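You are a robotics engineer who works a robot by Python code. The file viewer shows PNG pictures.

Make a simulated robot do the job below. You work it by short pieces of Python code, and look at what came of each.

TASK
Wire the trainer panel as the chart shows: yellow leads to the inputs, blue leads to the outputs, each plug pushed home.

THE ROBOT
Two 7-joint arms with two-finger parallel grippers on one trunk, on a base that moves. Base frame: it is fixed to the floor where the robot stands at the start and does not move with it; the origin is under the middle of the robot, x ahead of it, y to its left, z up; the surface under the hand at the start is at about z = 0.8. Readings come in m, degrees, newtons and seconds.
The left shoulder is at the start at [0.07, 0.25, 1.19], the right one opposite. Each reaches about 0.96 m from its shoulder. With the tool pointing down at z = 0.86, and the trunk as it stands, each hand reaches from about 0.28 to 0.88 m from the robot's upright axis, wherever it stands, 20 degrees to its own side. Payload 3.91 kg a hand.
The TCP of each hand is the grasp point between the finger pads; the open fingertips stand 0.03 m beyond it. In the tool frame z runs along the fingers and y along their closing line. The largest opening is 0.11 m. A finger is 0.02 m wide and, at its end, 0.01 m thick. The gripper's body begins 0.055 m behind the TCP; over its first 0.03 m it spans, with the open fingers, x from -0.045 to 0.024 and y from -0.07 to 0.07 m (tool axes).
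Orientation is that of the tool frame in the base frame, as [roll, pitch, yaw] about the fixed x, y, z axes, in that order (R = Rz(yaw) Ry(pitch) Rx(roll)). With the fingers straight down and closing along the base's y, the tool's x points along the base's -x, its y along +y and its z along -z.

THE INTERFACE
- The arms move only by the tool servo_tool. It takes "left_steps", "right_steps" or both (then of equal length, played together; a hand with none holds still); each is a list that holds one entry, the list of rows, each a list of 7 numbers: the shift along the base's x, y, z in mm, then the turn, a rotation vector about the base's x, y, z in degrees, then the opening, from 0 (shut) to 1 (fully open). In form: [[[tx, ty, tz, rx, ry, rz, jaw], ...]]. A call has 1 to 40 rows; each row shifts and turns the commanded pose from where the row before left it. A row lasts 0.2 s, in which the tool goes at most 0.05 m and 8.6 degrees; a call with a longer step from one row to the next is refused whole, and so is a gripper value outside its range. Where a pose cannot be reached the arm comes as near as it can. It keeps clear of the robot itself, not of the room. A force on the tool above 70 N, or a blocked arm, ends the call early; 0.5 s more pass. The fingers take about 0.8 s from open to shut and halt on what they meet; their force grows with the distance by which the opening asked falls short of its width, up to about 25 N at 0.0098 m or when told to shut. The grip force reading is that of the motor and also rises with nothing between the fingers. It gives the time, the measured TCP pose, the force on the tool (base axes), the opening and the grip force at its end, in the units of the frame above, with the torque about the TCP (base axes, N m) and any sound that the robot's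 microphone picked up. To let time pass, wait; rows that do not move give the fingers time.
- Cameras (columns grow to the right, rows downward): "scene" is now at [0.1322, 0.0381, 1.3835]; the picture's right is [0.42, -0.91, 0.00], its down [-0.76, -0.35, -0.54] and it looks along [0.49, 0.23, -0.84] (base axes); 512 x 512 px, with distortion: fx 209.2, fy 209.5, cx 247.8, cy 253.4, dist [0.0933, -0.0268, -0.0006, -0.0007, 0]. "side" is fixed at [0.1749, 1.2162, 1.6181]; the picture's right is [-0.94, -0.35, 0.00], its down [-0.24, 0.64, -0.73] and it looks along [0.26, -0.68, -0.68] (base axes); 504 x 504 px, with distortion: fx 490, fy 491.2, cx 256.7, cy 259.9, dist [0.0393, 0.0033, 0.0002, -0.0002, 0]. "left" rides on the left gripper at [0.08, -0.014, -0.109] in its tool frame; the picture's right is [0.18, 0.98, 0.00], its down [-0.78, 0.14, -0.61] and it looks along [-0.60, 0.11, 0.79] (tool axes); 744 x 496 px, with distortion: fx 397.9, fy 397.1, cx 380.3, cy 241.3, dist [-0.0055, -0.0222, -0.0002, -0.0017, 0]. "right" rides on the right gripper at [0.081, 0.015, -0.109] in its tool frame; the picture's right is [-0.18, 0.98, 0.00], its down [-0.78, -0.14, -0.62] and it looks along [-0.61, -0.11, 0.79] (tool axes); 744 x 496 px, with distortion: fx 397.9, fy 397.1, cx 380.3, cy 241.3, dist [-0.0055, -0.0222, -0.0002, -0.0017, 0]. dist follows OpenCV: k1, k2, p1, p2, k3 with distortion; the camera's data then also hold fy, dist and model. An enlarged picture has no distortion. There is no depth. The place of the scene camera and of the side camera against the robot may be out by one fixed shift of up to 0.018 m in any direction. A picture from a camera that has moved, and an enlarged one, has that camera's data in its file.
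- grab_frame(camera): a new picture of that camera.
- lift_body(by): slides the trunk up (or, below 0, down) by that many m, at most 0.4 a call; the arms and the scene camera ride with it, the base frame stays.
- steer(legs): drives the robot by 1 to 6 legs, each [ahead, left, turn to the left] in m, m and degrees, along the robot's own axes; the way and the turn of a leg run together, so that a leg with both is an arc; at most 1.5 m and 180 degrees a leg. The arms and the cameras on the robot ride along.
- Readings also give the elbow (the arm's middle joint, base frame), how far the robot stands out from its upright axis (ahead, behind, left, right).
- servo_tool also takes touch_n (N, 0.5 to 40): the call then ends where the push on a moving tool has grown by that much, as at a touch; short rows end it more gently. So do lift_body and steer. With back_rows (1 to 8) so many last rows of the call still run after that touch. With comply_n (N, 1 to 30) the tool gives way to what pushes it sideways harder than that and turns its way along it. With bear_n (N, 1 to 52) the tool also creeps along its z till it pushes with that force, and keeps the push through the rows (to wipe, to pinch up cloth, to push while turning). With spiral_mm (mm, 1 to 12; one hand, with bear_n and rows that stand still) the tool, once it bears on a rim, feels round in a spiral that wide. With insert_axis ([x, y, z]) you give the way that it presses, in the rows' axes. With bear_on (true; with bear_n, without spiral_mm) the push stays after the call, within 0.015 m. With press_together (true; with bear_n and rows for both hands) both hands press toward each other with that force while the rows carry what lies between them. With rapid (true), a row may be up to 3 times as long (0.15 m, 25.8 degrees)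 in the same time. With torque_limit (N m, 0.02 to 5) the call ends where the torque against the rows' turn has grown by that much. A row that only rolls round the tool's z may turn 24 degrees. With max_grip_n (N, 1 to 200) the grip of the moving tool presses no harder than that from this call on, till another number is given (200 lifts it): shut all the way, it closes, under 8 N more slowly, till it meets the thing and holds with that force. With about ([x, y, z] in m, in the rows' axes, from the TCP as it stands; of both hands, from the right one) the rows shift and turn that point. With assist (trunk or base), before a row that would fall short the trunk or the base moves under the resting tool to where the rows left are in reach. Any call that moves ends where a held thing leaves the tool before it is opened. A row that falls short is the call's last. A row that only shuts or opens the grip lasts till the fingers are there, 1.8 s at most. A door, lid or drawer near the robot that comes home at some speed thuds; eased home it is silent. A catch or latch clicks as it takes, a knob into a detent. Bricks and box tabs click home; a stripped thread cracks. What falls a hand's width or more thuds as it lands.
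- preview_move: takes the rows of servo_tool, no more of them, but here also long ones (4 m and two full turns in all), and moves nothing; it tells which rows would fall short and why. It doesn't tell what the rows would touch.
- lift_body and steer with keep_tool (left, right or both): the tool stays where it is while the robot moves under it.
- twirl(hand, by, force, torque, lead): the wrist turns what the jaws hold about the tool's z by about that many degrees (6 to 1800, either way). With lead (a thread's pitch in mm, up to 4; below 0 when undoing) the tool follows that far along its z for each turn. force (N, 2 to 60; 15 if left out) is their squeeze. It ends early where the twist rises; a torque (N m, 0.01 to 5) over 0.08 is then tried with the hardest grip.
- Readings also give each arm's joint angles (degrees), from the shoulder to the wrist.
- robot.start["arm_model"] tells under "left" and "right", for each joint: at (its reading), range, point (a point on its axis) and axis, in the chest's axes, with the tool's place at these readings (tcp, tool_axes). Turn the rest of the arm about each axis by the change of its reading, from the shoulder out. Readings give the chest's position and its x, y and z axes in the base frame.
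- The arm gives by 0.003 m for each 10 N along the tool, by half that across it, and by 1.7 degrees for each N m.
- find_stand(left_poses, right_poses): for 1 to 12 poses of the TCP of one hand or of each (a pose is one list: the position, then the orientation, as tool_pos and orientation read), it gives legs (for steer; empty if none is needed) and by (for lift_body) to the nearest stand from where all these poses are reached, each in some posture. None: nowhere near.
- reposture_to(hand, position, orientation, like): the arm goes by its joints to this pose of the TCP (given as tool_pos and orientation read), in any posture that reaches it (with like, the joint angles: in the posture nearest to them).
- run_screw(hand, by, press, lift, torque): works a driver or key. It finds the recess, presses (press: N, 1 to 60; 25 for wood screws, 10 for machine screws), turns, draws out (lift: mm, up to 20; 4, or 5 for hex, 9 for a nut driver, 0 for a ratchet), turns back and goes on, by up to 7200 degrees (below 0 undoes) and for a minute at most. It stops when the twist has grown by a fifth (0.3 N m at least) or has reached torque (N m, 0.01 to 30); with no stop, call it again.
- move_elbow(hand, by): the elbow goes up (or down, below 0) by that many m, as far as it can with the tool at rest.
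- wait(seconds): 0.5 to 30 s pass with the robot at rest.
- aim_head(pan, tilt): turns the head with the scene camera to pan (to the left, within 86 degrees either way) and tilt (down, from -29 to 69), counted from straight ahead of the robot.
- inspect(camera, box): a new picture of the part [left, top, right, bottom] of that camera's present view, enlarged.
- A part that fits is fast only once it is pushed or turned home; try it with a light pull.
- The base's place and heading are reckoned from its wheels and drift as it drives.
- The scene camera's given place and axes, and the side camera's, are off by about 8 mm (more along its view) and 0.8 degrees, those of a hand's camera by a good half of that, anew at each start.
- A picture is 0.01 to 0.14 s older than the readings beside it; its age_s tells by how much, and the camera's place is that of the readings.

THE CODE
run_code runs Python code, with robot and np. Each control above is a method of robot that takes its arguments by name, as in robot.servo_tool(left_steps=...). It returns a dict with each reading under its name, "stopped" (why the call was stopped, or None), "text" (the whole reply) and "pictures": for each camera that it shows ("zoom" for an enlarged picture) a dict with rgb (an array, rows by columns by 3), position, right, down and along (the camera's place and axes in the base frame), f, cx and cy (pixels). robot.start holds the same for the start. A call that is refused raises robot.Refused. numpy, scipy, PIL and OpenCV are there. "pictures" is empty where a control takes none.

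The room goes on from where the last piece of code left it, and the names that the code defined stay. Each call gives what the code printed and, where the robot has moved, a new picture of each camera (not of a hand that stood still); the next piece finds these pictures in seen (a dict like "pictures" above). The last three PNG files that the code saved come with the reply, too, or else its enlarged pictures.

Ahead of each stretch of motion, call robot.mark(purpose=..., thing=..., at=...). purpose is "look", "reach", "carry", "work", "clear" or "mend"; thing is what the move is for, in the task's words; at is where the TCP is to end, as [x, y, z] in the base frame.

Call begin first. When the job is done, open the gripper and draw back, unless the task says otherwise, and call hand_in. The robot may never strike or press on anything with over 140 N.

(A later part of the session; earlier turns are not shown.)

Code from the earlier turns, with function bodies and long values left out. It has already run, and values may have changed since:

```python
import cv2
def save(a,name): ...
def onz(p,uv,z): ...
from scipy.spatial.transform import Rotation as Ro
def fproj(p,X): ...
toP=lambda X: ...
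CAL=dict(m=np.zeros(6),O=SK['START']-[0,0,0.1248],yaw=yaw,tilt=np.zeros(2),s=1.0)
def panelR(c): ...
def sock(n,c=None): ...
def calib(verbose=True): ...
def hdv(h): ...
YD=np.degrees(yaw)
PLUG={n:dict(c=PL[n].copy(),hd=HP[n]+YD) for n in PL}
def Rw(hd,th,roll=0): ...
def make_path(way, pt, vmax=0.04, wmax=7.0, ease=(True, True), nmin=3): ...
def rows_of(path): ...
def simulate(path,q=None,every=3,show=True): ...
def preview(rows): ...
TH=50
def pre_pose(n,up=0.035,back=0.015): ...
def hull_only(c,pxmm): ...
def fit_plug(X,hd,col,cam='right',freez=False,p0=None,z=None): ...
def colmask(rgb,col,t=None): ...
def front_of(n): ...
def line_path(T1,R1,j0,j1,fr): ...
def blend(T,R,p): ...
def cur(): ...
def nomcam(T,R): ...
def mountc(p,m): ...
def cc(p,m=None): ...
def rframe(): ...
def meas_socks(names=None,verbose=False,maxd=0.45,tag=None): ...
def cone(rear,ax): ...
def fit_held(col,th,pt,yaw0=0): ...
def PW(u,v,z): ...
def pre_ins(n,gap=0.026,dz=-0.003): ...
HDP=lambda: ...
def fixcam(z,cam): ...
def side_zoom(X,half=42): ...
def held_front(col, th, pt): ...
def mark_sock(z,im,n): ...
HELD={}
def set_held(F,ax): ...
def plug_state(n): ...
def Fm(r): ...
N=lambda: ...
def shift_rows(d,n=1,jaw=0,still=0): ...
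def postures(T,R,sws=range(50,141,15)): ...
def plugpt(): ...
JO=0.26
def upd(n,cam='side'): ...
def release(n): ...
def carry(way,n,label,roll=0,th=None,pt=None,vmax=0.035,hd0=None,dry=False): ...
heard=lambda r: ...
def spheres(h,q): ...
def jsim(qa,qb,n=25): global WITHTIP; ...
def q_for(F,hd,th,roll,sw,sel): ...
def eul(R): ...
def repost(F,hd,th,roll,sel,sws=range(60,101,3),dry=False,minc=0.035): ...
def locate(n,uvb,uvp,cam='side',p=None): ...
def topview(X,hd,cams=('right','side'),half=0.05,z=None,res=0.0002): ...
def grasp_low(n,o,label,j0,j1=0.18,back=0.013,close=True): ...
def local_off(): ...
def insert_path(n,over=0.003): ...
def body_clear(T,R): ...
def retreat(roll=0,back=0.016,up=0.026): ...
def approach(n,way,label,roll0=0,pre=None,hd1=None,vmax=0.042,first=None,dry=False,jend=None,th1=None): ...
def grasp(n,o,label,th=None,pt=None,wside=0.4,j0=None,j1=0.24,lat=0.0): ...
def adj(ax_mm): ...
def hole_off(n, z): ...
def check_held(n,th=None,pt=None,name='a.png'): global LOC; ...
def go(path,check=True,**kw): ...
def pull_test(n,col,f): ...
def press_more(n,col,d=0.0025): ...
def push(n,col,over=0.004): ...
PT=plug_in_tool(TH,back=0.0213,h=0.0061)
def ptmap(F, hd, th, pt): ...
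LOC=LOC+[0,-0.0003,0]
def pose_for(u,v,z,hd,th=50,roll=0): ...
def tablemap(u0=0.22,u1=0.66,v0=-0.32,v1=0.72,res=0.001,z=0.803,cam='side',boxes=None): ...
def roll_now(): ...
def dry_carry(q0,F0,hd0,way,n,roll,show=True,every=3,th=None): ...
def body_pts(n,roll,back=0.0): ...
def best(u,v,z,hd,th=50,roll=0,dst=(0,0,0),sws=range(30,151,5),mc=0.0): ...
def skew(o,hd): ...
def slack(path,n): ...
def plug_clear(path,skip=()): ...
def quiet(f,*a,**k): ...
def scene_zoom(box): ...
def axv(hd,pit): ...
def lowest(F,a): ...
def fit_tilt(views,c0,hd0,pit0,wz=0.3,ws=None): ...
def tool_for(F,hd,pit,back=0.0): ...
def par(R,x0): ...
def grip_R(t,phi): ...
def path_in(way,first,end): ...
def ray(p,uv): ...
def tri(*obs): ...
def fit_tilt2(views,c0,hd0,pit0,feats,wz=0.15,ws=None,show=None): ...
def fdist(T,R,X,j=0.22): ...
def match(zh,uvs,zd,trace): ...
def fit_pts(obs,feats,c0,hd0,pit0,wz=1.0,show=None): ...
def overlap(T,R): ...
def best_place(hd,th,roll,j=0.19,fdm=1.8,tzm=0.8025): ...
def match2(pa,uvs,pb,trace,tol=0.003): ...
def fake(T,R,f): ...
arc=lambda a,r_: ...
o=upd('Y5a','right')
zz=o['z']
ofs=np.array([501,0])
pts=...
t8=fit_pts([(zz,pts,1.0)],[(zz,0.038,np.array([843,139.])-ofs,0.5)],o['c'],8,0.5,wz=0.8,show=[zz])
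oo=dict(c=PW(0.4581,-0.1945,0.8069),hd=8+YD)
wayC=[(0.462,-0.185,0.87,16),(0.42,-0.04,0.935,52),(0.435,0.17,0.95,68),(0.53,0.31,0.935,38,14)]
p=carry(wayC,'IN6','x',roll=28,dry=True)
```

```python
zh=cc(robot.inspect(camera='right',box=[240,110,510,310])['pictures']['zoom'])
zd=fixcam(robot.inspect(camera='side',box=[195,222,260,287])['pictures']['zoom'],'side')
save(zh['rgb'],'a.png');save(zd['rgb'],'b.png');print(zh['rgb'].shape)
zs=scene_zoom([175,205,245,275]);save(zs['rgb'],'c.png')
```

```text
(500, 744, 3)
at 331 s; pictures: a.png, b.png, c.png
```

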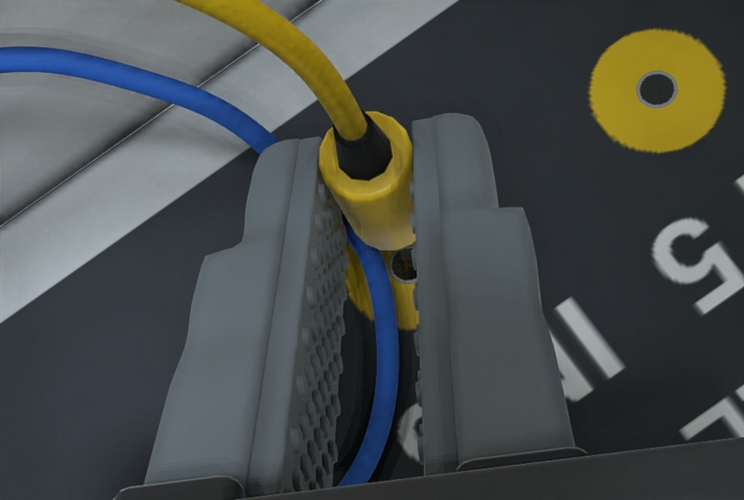

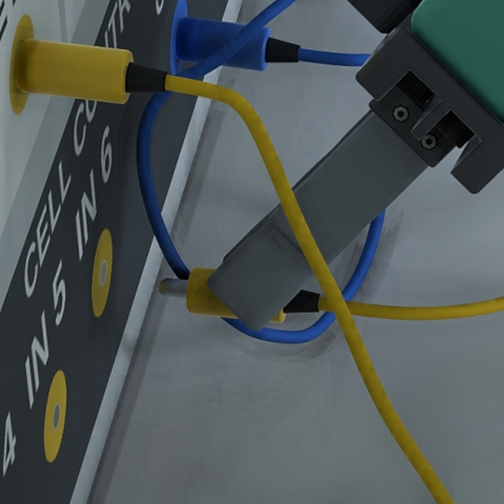

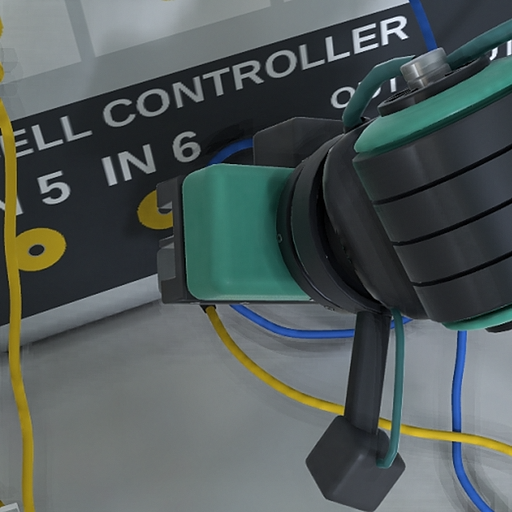

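```python
trs=[(165,90),(150,115),(145,150),(150,195),(163,238),(183,272),(205,300),(232,322),(262,335),(295,336),(325,322),(350,285),(368,250),(378,215)]
BL=match2(zh,[(352,485),(378,430),(387,370),(384,315),(374,265),(358,238),(262,142),(215,108),(160,88),(90,68),(20,58)],zd,trs)
S=sock('IN6');print(((BL-S)@panelR(CAL)*1000).round(1))
print(plug_state('IN6'))
```

```text
(352, 485) [0.6382 0.3195 0.8907] 0.0 [149. 121.]
(378, 430) [0.6376 0.329  0.8854] 0.1 [146. 156.]
(387, 370) [0.6351 0.3368 0.8777] 0.1 [150. 195.]
(384, 315) [0.6316 0.3419 0.87  ] 0.1 [160. 227.]
(374, 265) [0.5676 0.344  0.8808] 0.0 [375. 226.]
(358, 238) [0.5685 0.3444 0.8768] 0.0 [372. 236.]
(262, 142) [0.6141 0.342  0.8374] 0.0 [224. 315.]
(215, 108) [0.6086 0.3389 0.8302] 0.0 [245. 328.]
(160, 88) [0.6059 0.3333 0.823 ] 0.0 [258. 333.]
(90, 68) [0.6002 0.3262 0.8163] 0.0 [282. 336.]
(20, 58) [0.5958 0.3184 0.8107] 0.0 [302. 333.]
[[ -9.1 -33.   30.5]
 [ -9.8 -23.5  25.2]
 [-12.3 -15.7  17.4]
 [-15.8 -10.6   9.8]
 [-79.8  -8.6  20.4]
 [-78.9  -8.3  16.4]
 [-33.2 -10.6 -22.9]
 [-38.7 -13.7 -30.1]
 [-41.4 -19.3 -37.3]
 [-47.1 -26.4 -44. ]
 [-51.4 -34.2 -49.6]]
(array([-26.2861,   0.6451,  -1.6712]), array([1.    , 0.0013, 0.0052]))
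at 331 s; pictures: none, as the robot has not moved
```

```python
zd=fixcam(robot.inspect(camera='side',box=[205,150,290,275])['pictures']['zoom'],'side')
im=zd['rgb'].copy()
T,R=cur()
for x in(-0.045,0.024):
    for y in(-0.07,0.07):
        X=T+R@[x,y,-0.055];cv2.circle(im,tuple(fproj(zd,X)[0].astype(int)),3,(255,0,0),-1);print(x,y,toP(X).round(3))
save(im,'a.png')
zs=scene_zoom([205,175,285,285]);save(zs['rgb'],'b.png')
print({n:toP(sock(n)).round(3) for n in ('OUT1','OUT2','BELT','GRIP')})
```

```text
-0.045 -0.07 [0.587 0.248 0.908]
-0.045 0.07 [0.587 0.372 0.973]
0.024 -0.07 [0.534 0.269 0.869]
0.024 0.07 [0.534 0.392 0.934]
{'OUT1': array([0.647, 0.243, 0.86 ]), 'OUT2': array([0.647, 0.183, 0.86 ]), 'BELT': array([0.647, 0.163, 0.985]), 'GRIP': array([0.647, 0.245, 0.985])}
at 331 s; pictures: a.png, b.png
```

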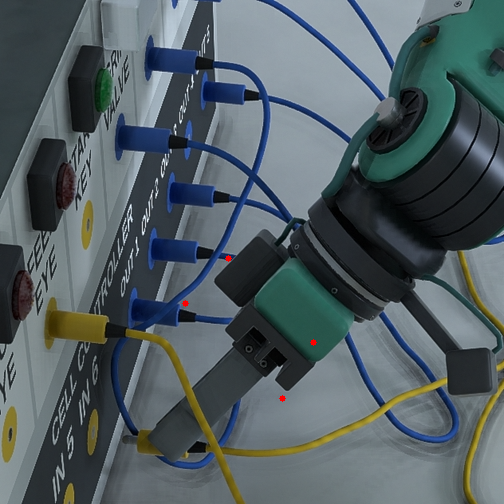

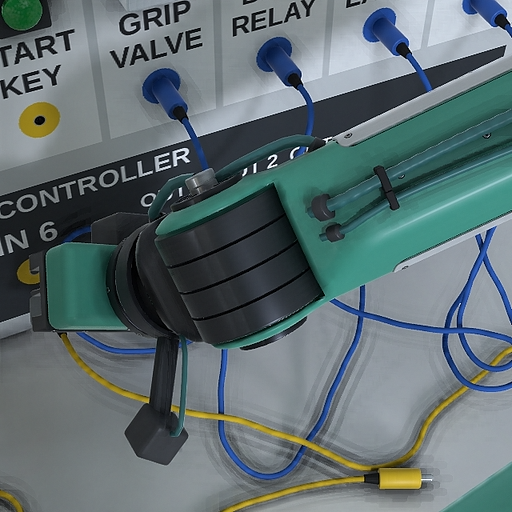

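```python
Rp=panelR(CAL);S=sock('IN6')+Rp@LOC;T0,R0=cur()
R1=Ro.from_rotvec(N()*np.radians(-10)).as_matrix()@R0;print(par(R1,[0,50,20]).round(1))
path=[(T0,R0,0)]
for X,s in (((-0.026,0.005,0.001),0.4),((-0.0225,0.007,0.002),0.8),((-0.017,0.006,0.002),1),((-0.0135,0.004,0.001),1)):
    Ri=Ro.from_rotvec(N()*np.radians(-10)*s).as_matrix()@R0;path.append((S+Rp@np.array(X)-Ri@HELD['pt'],Ri,0))
print(simulate(path,show=False)[1],plug_clear(path))
assert abs(par(R1,[0,50,20])[2]-18)<2
robot.mark(purpose='carry',thing='yellow plug past the blue loop to IN 6',at=list(path[-1][0]))
r=go(path);print(plug_state('IN6'))
zh=cc(robot.inspect(camera='right',box=[240,110,510,310])['pictures']['zoom'])
zd=fixcam(robot.inspect(camera='side',box=[195,222,260,287])['pictures']['zoom'],'side')
save(np.hstack([zh['rgb'][:500],zd['rgb'][:500]]),'a.png')
```

```text
[ 0.1 49.8 17.8]
{'chart': 128, 'panel': 100, 'hpanel': 66, 'table': 88, 'me': 217, 'err': 0} {'FEED': 15, 'OUT2': 76, 'GRIP': 37, 'OUT1': 45}
rows 4 t 332.0 stop None err [-1.3 -1.2 -0.1] 0.12 F [ 0.2 -0.   0. ] w 0.0124 24.8 q [  82   56 -110  125   24  -58  110] sw79 {'chart': 131, 'panel': 104, 'hpanel': 70, 'table': 98, 'me': 218} []
(array([-14.3013,   2.5169,   1.2104]), array([1.    , 0.0037, 0.0062]))
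at 332 s; pictures: scene, right, side, a.png
```

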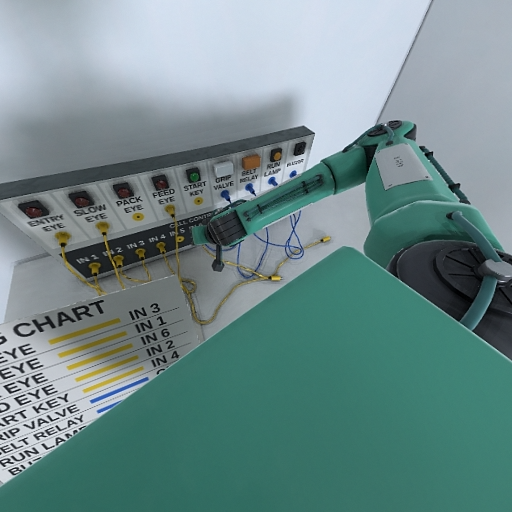

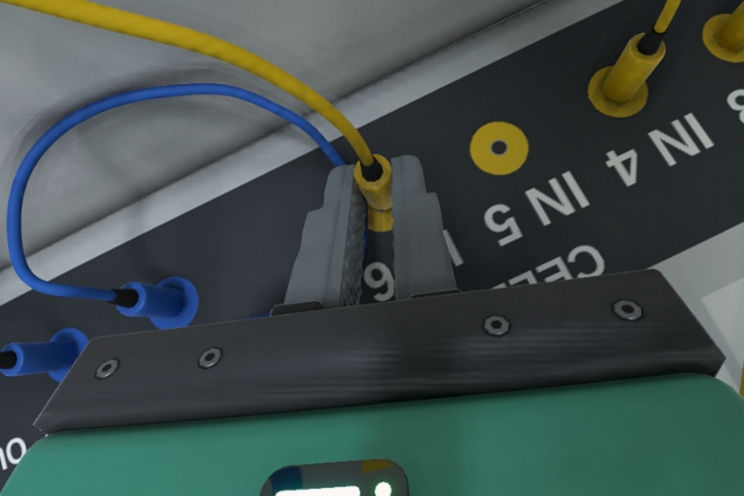

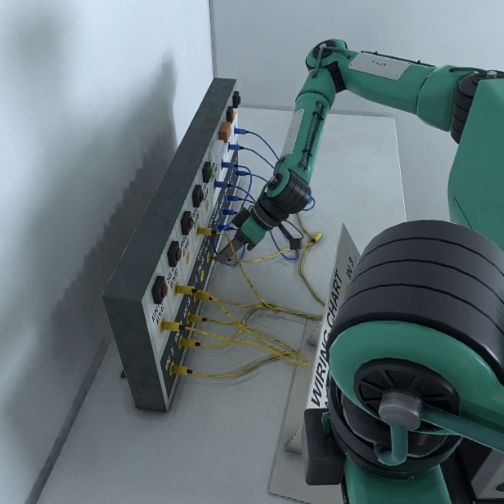

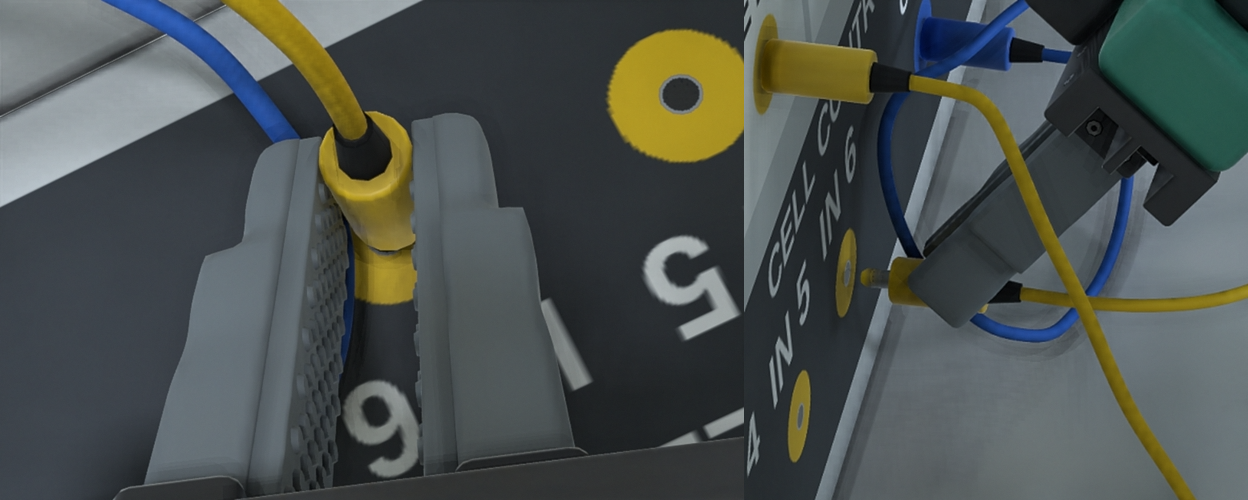

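```python
L0=LOC.copy();new=meas_socks(tag='pre2IN6')
if new: calib(False);LOC=local_off()
print(L0*1000,LOC*1000);assert np.linalg.norm(LOC-L0)<0.0018
ok=push('IN6','yellow')
print(ok)
if ok: release('IN6')
zh=cc(robot.inspect(camera='right',box=[280,130,470,260])['pictures']['zoom'])
zd=fixcam(robot.inspect(camera='side',box=[195,235,235,275])['pictures']['zoom'],'side')
save(np.hstack([zh['rgb'][:500],zd['rgb'][:500]]),'a.png')
zs=scene_zoom([240,205,350,315]);save(zs['rgb'],'b.png')
```

```text
sockets [('IN5', [-0.3, -0.0])]
[-0.     -1.0559  0.2079] [ 0.     -0.2231 -0.0216]
rows 12 t 334.8 stop None err [-3.8 -0.6  0.7] 0.54 F [-9.4 -1.1  1.1] w 0.0124 25.0 q [  84   55 -111  122   26  -56  109] sw78 {'chart': 141, 'panel': 88, 'hpanel': 55, 'table': 99, 'me': 217} ['heard: snap']
pushed [-0.1 -0.1  0.3] [-9.4 -1.1  1.1]
pull 5.7 mm [ 1.4 -0.6 -0.8] [-0.1 -0.3  0.3] []
pull more [ 3.4 -0.8 -0.7] [-0.1 -0.4  0.4] []
True
open 0.0285 337.5 []
at 337 s; pictures: scene, right, side, a.png, b.png
```

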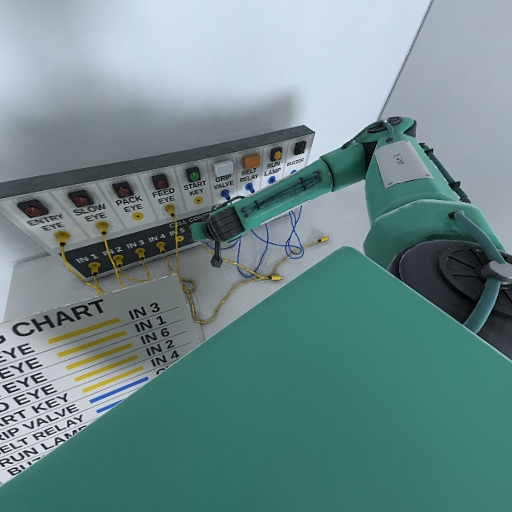

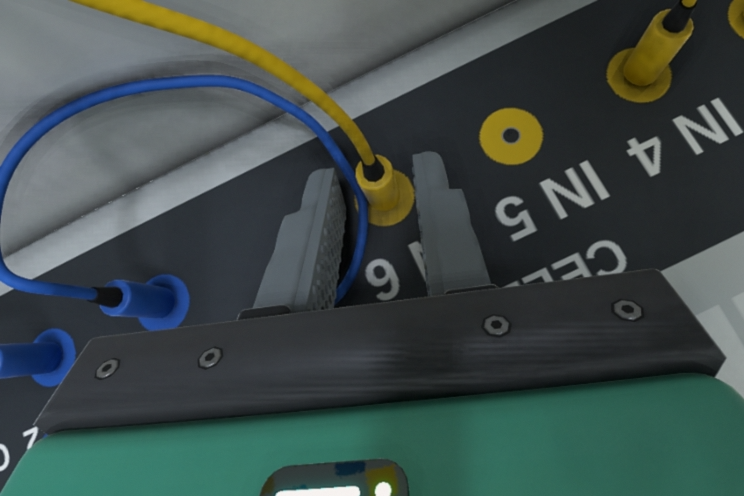

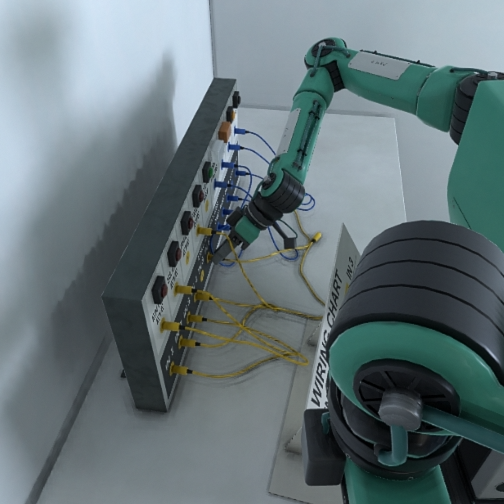

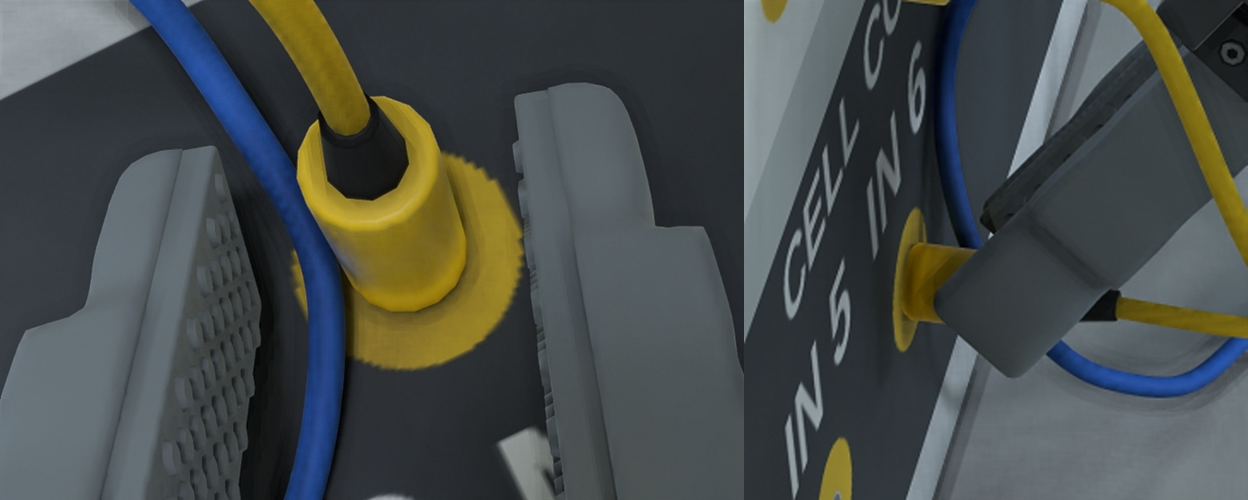

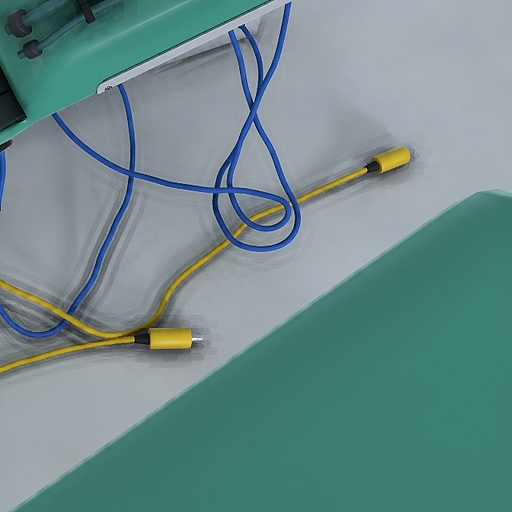

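```python
zs2=scene_zoom([300,217,346,263])
locate('Y5b',(391,161),(415,152),p=zs)
o=fit_plug(PLUG['Y5b']['c'],PLUG['Y5b']['hd'],'y','scene',z=zs2);print(toP(o['c']),o['hd']-YD,o['med']);save(o['im'],'a.png')
PLUG['Y5b']=dict(c=o['c'],hd=o['hd'])
print(np.array([toP(x) for x in onz(zs,[(368,170),(300,200),(235,237),(175,287),(150,325),(115,335),(60,312),(5,287)],0.802)]).round(3))
zd=fixcam(robot.inspect(camera='side',box=[285,175,335,225])['pictures']['zoom'],'side');save(zd['rgb'],'b.png')
wayA=[(0.575,0.335,0.935,0,10),(0.535,0.22,0.99,-32),(0.49,0.06,0.955,-70)]
kw=dict(roll0=18,first=(retreat(18,0.018,0.026),0,TH,17,JO))
p=approach('Y5b',wayA,'x',dry=True,**kw);print(plug_clear(p,skip=('IN6',)))
```

```text
[ 0.4747 -0.058   0.8069] -89.59390911873577 0.15682707676649663
[[ 0.477 -0.039  0.802]
 [ 0.475  0.027  0.802]
 [ 0.466  0.093  0.802]
 [ 0.447  0.157  0.802]
 [ 0.427  0.189  0.802]
 [ 0.43   0.215  0.802]
 [ 0.463  0.24   0.802]
 [ 0.499  0.266  0.802]]
0 [0.612 0.346 0.881] [  83   55 -111  122   26  -57  110] sw78 e0.000 {'chart': 140, 'panel': 88, 'hpanel': 55, 'table': 96, 'me': 217}
3 [0.558 0.335 0.941] [  90   58 -110  135   32  -69  107] sw80 e0.000 {'chart': 105, 'panel': 142, 'hpanel': 87, 'table': 156, 'me': 209}
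6 [0.52  0.287 0.999] [  98   59 -108  142   45  -91  111] sw81 e0.000 {'chart': 88, 'panel': 184, 'hpanel': 118, 'table': 211, 'me': 174}
9 [0.506 0.234 1.013] [ 100   61 -107  142   53 -104  123] sw82 e0.000 {'chart': 96, 'panel': 184, 'hpanel': 115, 'table': 224, 'me': 179}
12 [0.49  0.163 1.002] [  98   69 -108  141   56 -110  133] sw83 e0.000 {'chart': 140, 'panel': 169, 'hpanel': 111, 'table': 213, 'me': 202}
15 [0.477 0.075 0.97 ] [  96   79 -110  136   54 -110  138] sw82 e0.000 {'chart': 218, 'panel': 138, 'hpanel': 104, 'table': 181, 'me': 251}
18 [ 0.474 -0.005  0.888] [  89   84 -116  125   49 -100  143] sw75 e0.000 {'chart': 293, 'panel': 110, 'hpanel': 117, 'table': 100, 'me': 254}
20 [ 0.474 -0.025  0.863] [  87   84 -117  121   48  -97  145] sw72 e0.000 {'chart': 316, 'panel': 107, 'hpanel': 114, 'table': 75, 'me': 254}
{'chart': 87, 'panel': 88, 'hpanel': 55, 'table': 75, 'me': 173, 'err': 0} 21
{'FEED': 15, 'BELT': 72, 'LAMP': 62, 'GRIP': 24, 'OUT5': 67, 'BUZZER': 59, 'OUT1': 49}
at 337 s; pictures: a.png, b.png
```

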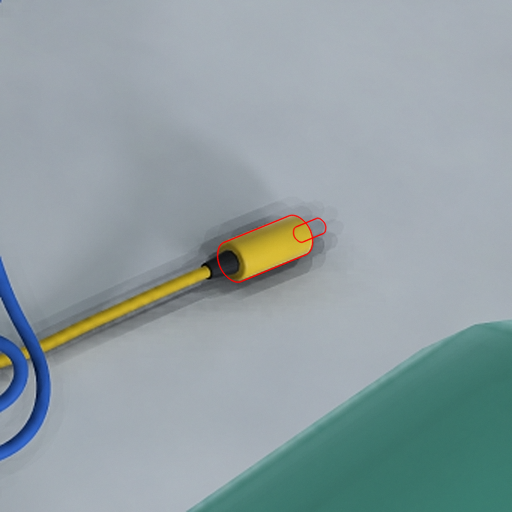

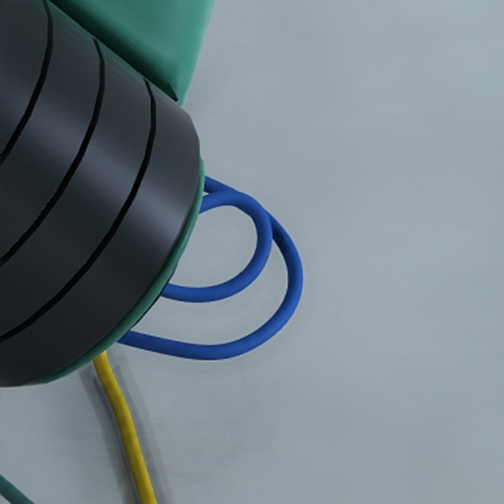

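```python
BB=match2(zd,[(150,345),(220,352),(280,322),(295,270),(275,215)],zs,[(215,195),(222,225),(245,246),(275,249),(295,232),(296,205),(285,180)])
CC=match2(zd,[(170,292),(230,289),(262,250),(255,212),(225,198)],zs,[(230,185),(237,210),(255,226),(278,227),(289,212),(280,198),(255,192),(220,191)])
r=approach('Y5b',wayA,'other plug of the IN 6 lead',**kw)
o=upd('Y5b','right')
save(np.hstack([topview(o['c'],o['hd'],cams=('right',))[:496],o['im'][:496]]),'a.png')
```

```text
(150, 345) [0.4578 0.1166 0.8392] 0.0 [222. 224.]
(220, 352) [0.4399 0.1098 0.8339] 0.0 [243. 244.]
(280, 322) [0.4256 0.1218 0.8544] 0.5 [245. 246.]
(295, 270) [0.4228 0.0888 0.8466] 0.0 [286. 240.]
(275, 215) [0.4293 0.0784 0.8559] 0.0 [295. 220.]
(170, 292) [0.4554 0.0609 0.8158] 0.0 [282. 221.]
(230, 289) [0.4393 0.1035 0.8501] 0.7 [255. 226.]
(262, 250) [0.4315 0.1177 0.8725] 0.1 [250. 222.]
(255, 212) [0.434  0.1317 0.8939] 0.0 [236. 205.]
(225, 198) [0.4416 0.1294 0.8956] 0.0 [233. 194.]
{'chart': 87, 'panel': 88, 'hpanel': 55, 'table': 75, 'me': 173, 'err': 0} 21
rows 20 t 342.0 stop None err [ 0.7 -0.4 -0.7] 0.22 F [-0.2 -0.3  0.4] w 0.0285 0.0 q [  82   85 -113  121   48  -96  144] sw72 {'chart': 319, 'panel': 109, 'hpanel': 117, 'table': 75, 'me': 255} []
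Y5b right [ 0.4722 -0.0572  0.8069] -90.1 med 0.19 moved [-2.6  0.7  0. ] -0.5
at 342 s; pictures: scene, right, side, a.png
```

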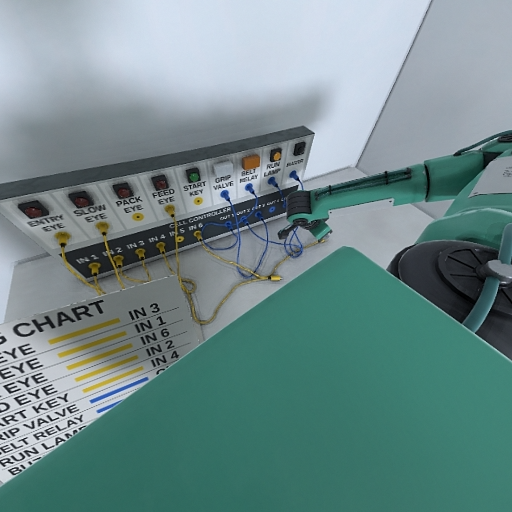

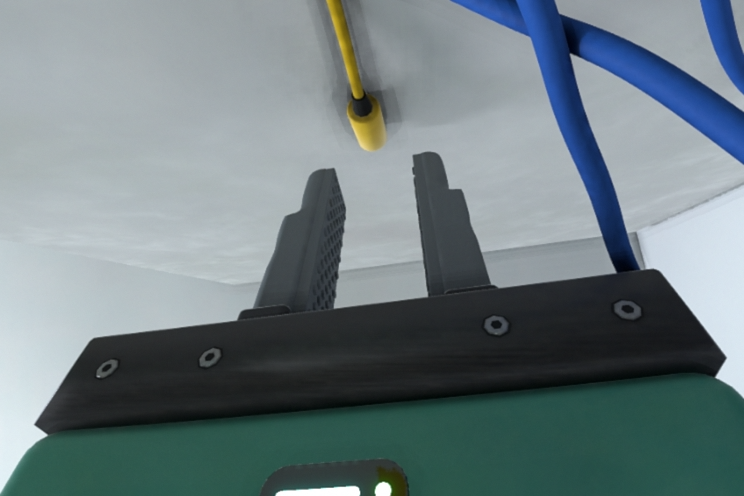

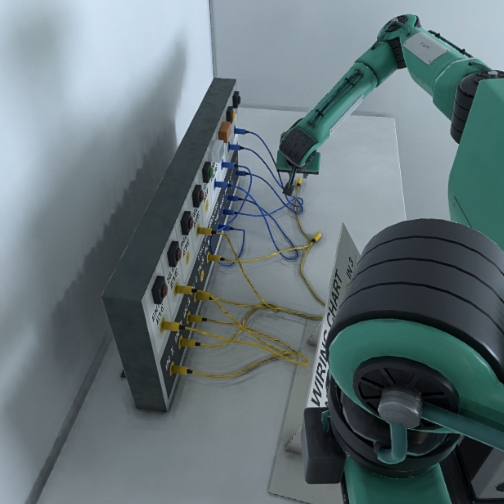

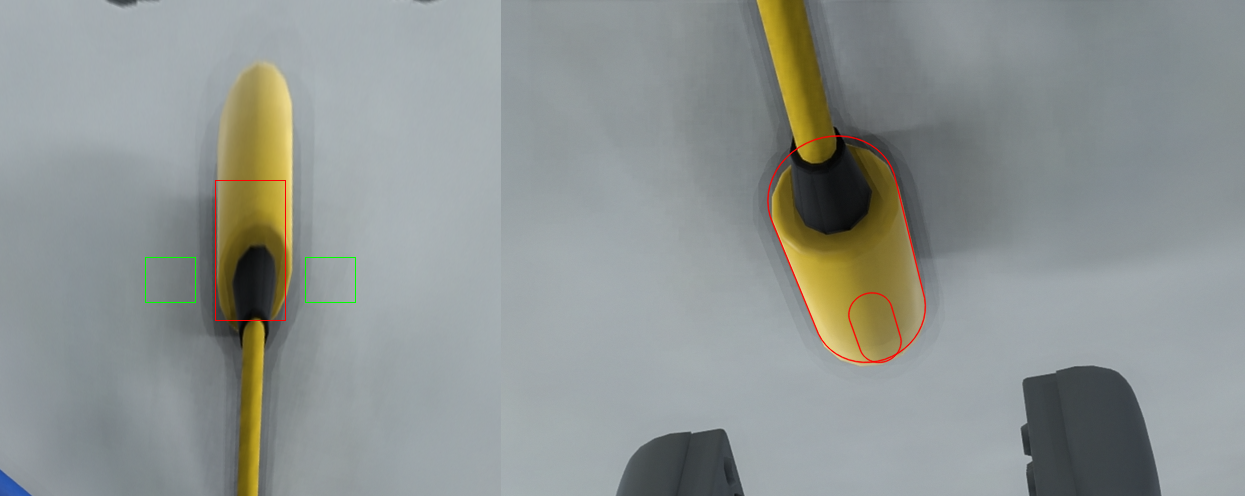

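```python
oo=dict(c=o['c']+hdv(o['hd'])*0.0005,hd=o['hd']);PLUG['Y5b']=dict(oo)
r=grasp('Y5b',oo,'other plug of the IN 6 lead')
def carry2(way,n,roll,hd0):
    W_=[(np.zeros(3),hd0,TH,0,0)]+[(PW(*w[:3]),w[3],w[5] if len(w)>5 else TH,w[4] if len(w)>4 else 0,0) for w in way]+[(sock(n)-N()*0.026+Rw(0,0,roll)@[0.003,0,0],HDP(),TH,roll,0)]
    return make_path(W_,PT,vmax=0.035)
wayC=[(0.462,-0.062,0.832,-89),(0.392,-0.025,0.86,-84,0,54),(0.405,0.03,0.94,-80,0,62),(0.50,0.15,0.99,-52,0,62),(0.56,0.28,1.02,-5,10,54),(0.585,0.41,1.02,18,22)]
p=carry2(wayC,'PACK',30,-90);qs,w=simulate(p,every=2);print(w,len(p),plug_clear(p),slack(p,'IN6').max())
```

```text
rows 7 t 343.7 stop None err [-0.8  0.4 -0.2] 0.36 F [-0.2 -0.4 -0.2] w 0.0123 24.9 q [  79   84 -115  118   45  -92  146] sw69 {'chart': 328, 'panel': 122, 'hpanel': 120, 'table': 42, 'me': 254} []
in tool [-0.414   0.1865 -0.1641]
front up 0.50 score 39
0 [ 0.472 -0.038  0.83 ] [  79   83 -115  118   46  -92  147] sw69 e0.000 {'chart': 327, 'panel': 119, 'hpanel': 117, 'table': 40, 'me': 254}
2 [ 0.456 -0.026  0.859] [  81   86 -113  124   46  -97  146] sw72 e0.000 {'chart': 312, 'panel': 128, 'hpanel': 134, 'table': 70, 'me': 255}
4 [ 0.396 -0.001  0.878] [  80   93 -114  136   43  -98  146] sw73 e0.000 {'chart': 282, 'panel': 193, 'hpanel': 192, 'table': 96, 'me': 257}
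6 [0.394 0.031 0.934] [  87   96 -107  142   54 -101  140] sw81 e0.000 {'chart': 258, 'panel': 198, 'hpanel': 180, 'table': 168, 'me': 246}
8 [0.408 0.076 0.982] [  92   90 -101  144   65 -107  140] sw86 e0.005 {'chart': 213, 'panel': 194, 'hpanel': 164, 'table': 221, 'me': 230}
10 [0.448 0.126 1.004] [  95   80  -99  143   68 -108  136] sw87 e0.000 {'chart': 168, 'panel': 183, 'hpanel': 136, 'table': 244, 'me': 218}
12 [0.483 0.171 1.019] [  96   72  -97  140   68 -105  127] sw87 e0.000 {'chart': 139, 'panel': 173, 'hpanel': 112, 'table': 259, 'me': 215}
14 [0.5   0.206 1.031] [  98   69  -97  140   66 -102  118] sw87 e0.000 {'chart': 125, 'panel': 181, 'hpanel': 109, 'table': 269, 'me': 202}
16 [0.512 0.231 1.04 ] [ 98  69 -96 141  61 -95 108] sw87 e0.000 {'chart': 124, 'panel': 190, 'hpanel': 112, 'table': 272, 'me': 192}
18 [0.523 0.258 1.045] [ 97  69 -96 142  57 -85  99] sw88 e0.000 {'chart': 127, 'panel': 192, 'hpanel': 115, 'table': 271, 'me': 189}
20 [0.533 0.299 1.044] [ 96  68 -96 141  55 -74  92] sw88 e0.000 {'chart': 120, 'panel': 183, 'hpanel': 111, 'table': 265, 'me': 191}
22 [0.546 0.35  1.043] [ 93  65 -95 137  55 -61  85] sw87 e0.000 {'chart': 105, 'panel': 160, 'hpanel': 88, 'table': 259, 'me': 203}
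24 [0.563 0.416 1.037] [ 90  56 -94 132  52 -56  90] sw88 e0.000 {'chart': 64, 'panel': 134, 'hpanel': 67, 'table': 251, 'me': 219}
26 [0.582 0.466 1.012] [ 85  45 -93 127  39 -64 109] sw89 e0.000 {'chart': 45, 'panel': 115, 'hpanel': 58, 'table': 222, 'me': 200}
28 [0.589 0.482 1.003] [ 83  41 -93 125  35 -69 116] sw90 e0.000 {'chart': 50, 'panel': 98, 'hpanel': 55, 'table': 211, 'me': 192}
{'chart': 44, 'panel': 98, 'hpanel': 55, 'table': 40, 'me': 189, 'err': 4} 29 {'FEED': 22, 'SLOW': 50, 'GRIP': 61, 'OUT5': 59, 'BUZZER': 79} 0.411
at 344 s; pictures: scene, right, side, 969_zoom.png
```

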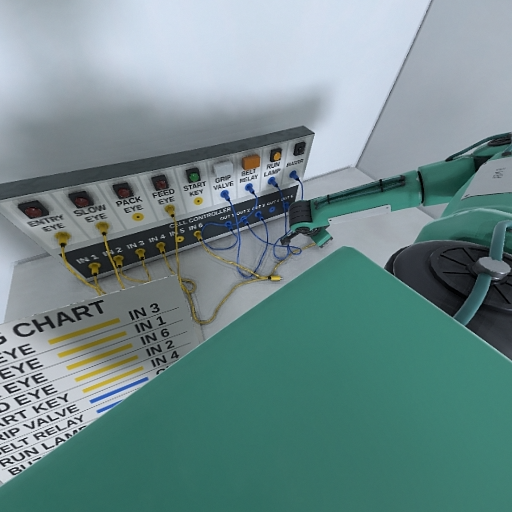

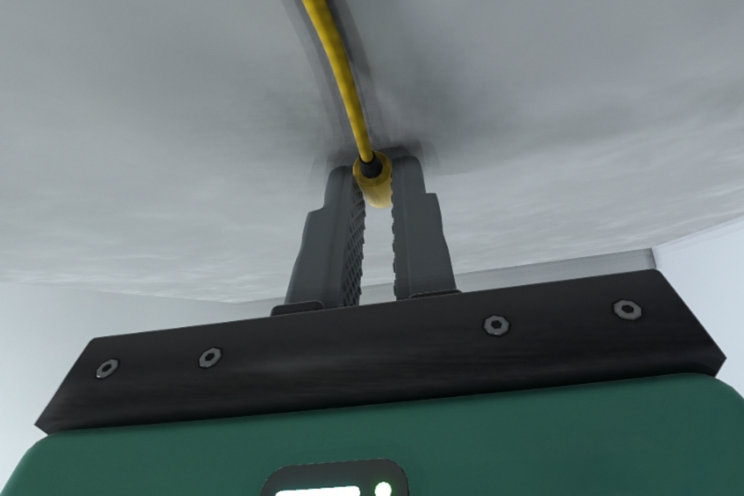

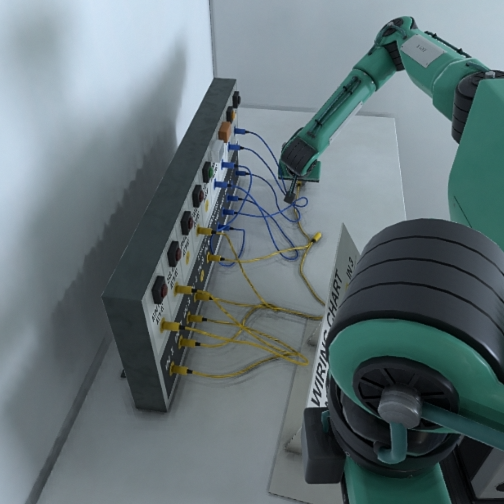

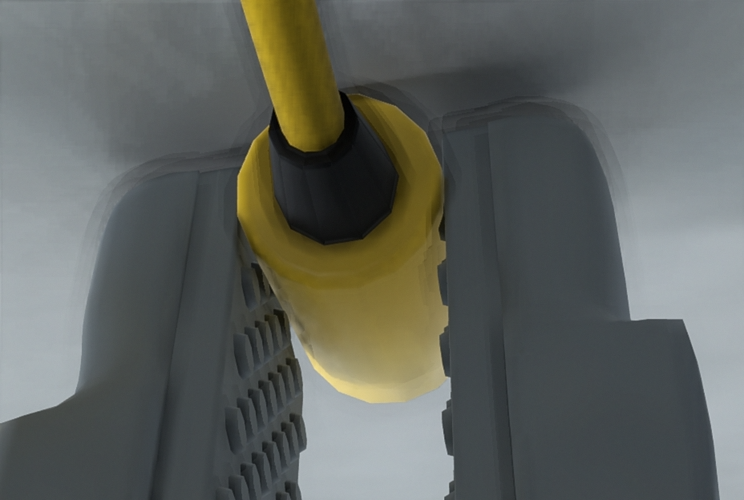

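```python
zd=fixcam(robot.inspect(camera='side',box=[260,160,330,230])['pictures']['zoom'],'side')
zs=scene_zoom([255,205,325,275]);save(np.hstack([zd['rgb'][:500],zs['rgb'][:500]]),'a.png')
wayC=[(0.462,-0.062,0.834,-89),(0.395,-0.032,0.865,-85,0,53),(0.415,0.015,0.94,-82,0,60),(0.51,0.145,0.99,-54,0,61),(0.567,0.28,1.02,-5,10,54),(0.588,0.41,1.02,19,22)]
p=carry2(wayC,'PACK',30,-90);qs,w=simulate(p,show=False);print(w,len(p),plug_clear(p),slack(p,'IN6').max(),np.max([q[3] for q in qs]),np.min([q[5] for q in qs]))
```

```text
{'chart': 46, 'panel': 98, 'hpanel': 55, 'table': 40, 'me': 192, 'err': 0} 29 {'FEED': 21, 'BELT': 71, 'SLOW': 50, 'GRIP': 55, 'OUT5': 59, 'BUZZER': 78} 0.411 141.59485457435218 -108.50021289653183
at 344 s; pictures: a.png
```

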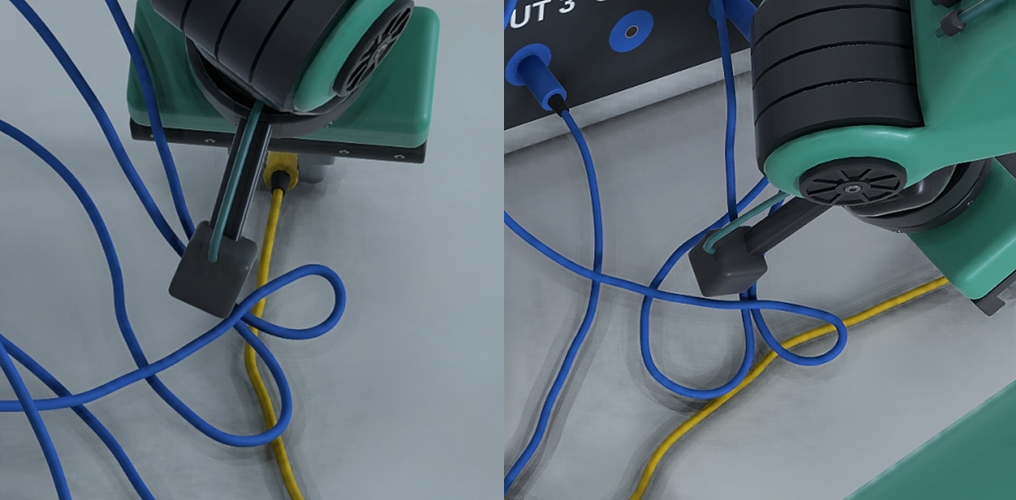

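```python
wayC=[(0.468,-0.066,0.842,-89,0,55),(0.395,-0.035,0.868,-85,0,58),(0.415,0.015,0.94,-82,0,60),(0.51,0.145,0.99,-54,0,61),(0.567,0.28,1.02,-5,10,54),(0.588,0.41,1.02,19,22)]
p=carry2(wayC,'PACK',30,-90);qs,w=simulate(p,show=False);print(w,len(p),plug_clear(p),np.max([q[3] for q in qs]))
assert w['err']<1 and w['chart']>40
robot.mark(purpose='carry',thing='yellow plug to PACK EYE',at=list(p[-1][0]))
r=go(p)
check_held('PACK')
```

```text
{'chart': 46, 'panel': 98, 'hpanel': 55, 'table': 40, 'me': 192, 'err': 0} 29 {'FEED': 22, 'BELT': 71, 'SLOW': 50, 'GRIP': 55, 'OUT5': 59, 'BUZZER': 69} 141.7002812380573
rows 28 t 349.8 stop None err [-1.2  1.2  1.2] 0.52 F [0.6 0.7 0.4] w 0.0123 25.4 q [ 86  42 -95 126  36 -68 117] sw88 {'chart': 46, 'panel': 102, 'hpanel': 58, 'table': 214, 'me': 194} []
sockets [('IN5', [-0.1, 0.6])]
local [ 0.   -0.06  0.48]
front up 0.30 (at grasp 0.50) score 100
plug (array([-26.7518,   2.2321,  -1.9585]), array([ 1.    ,  0.0007, -0.0067]))
hole [ 0.   -1.05  0.3 ] 0.86 0.54
at 350 s; pictures: scene, right, side, a.png
```

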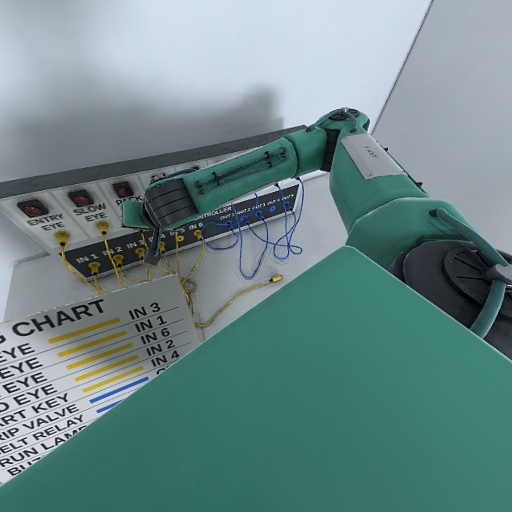

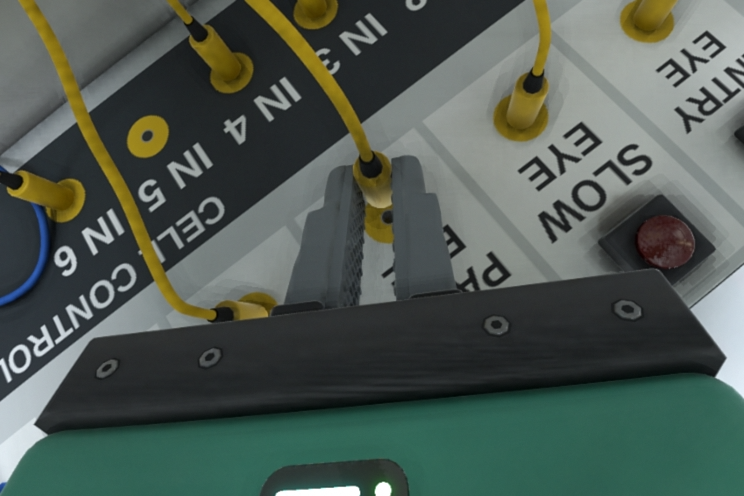

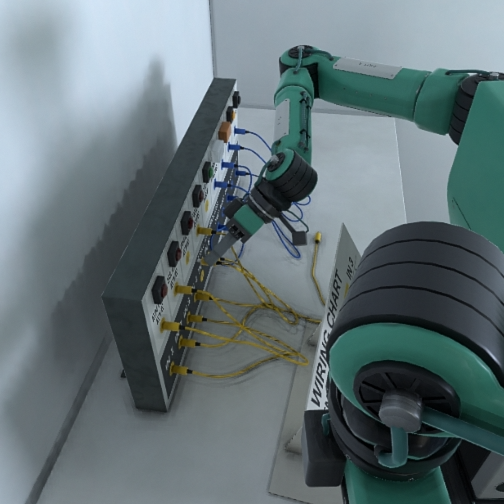

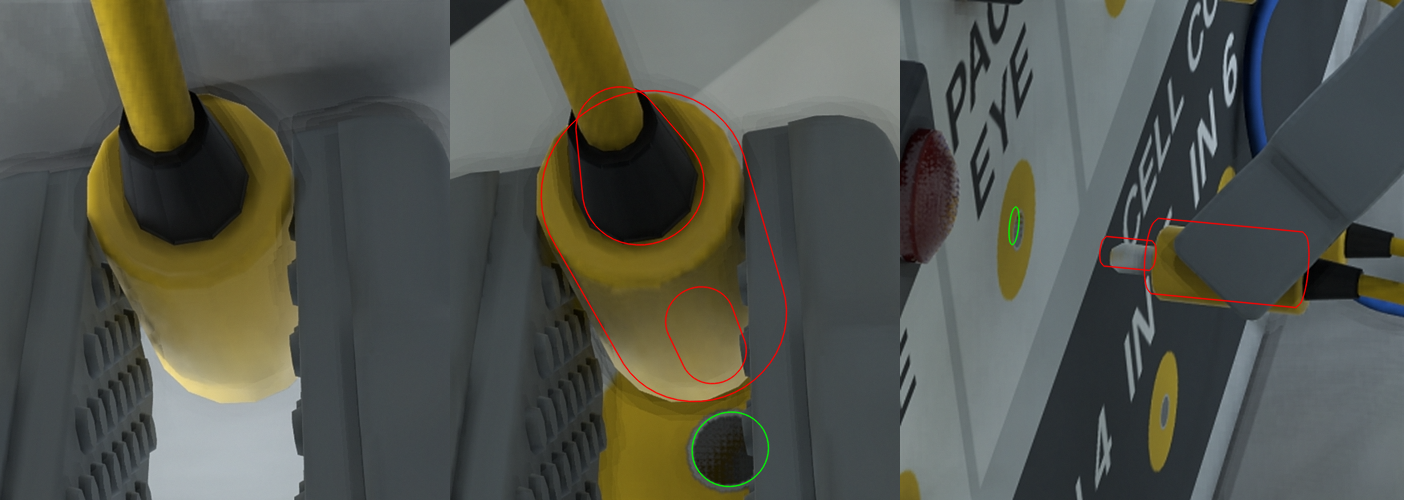

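```python
adj(-1.0)
ok=push('PACK','yellow')
print(ok)
if ok: release('PACK')
m=tablemap();save(m,'a.png')
zs=scene_zoom([160,235,295,345]);save(zs['rgb'],'b.png')
```

```text
rows 13 t 352.7 stop None err [-4.5 -0.7  0.6] 0.53 F [-10.1  -0.8   0. ] w 0.0124 24.9 q [ 86  42 -95 122  38 -64 114] sw88 {'chart': 72, 'panel': 93, 'hpanel': 31, 'table': 215, 'me': 195} ['heard: snap']
pushed [-0.7 -0.1  0.9] [-10.1  -0.9  -0. ]
pull 6.0 mm [ 2.   0.5 -0.2] [-0.7 -0.1  0.7] []
True
open 0.0286 354.6 []
at 355 s; pictures: scene, right, side, a.png, b.png
```

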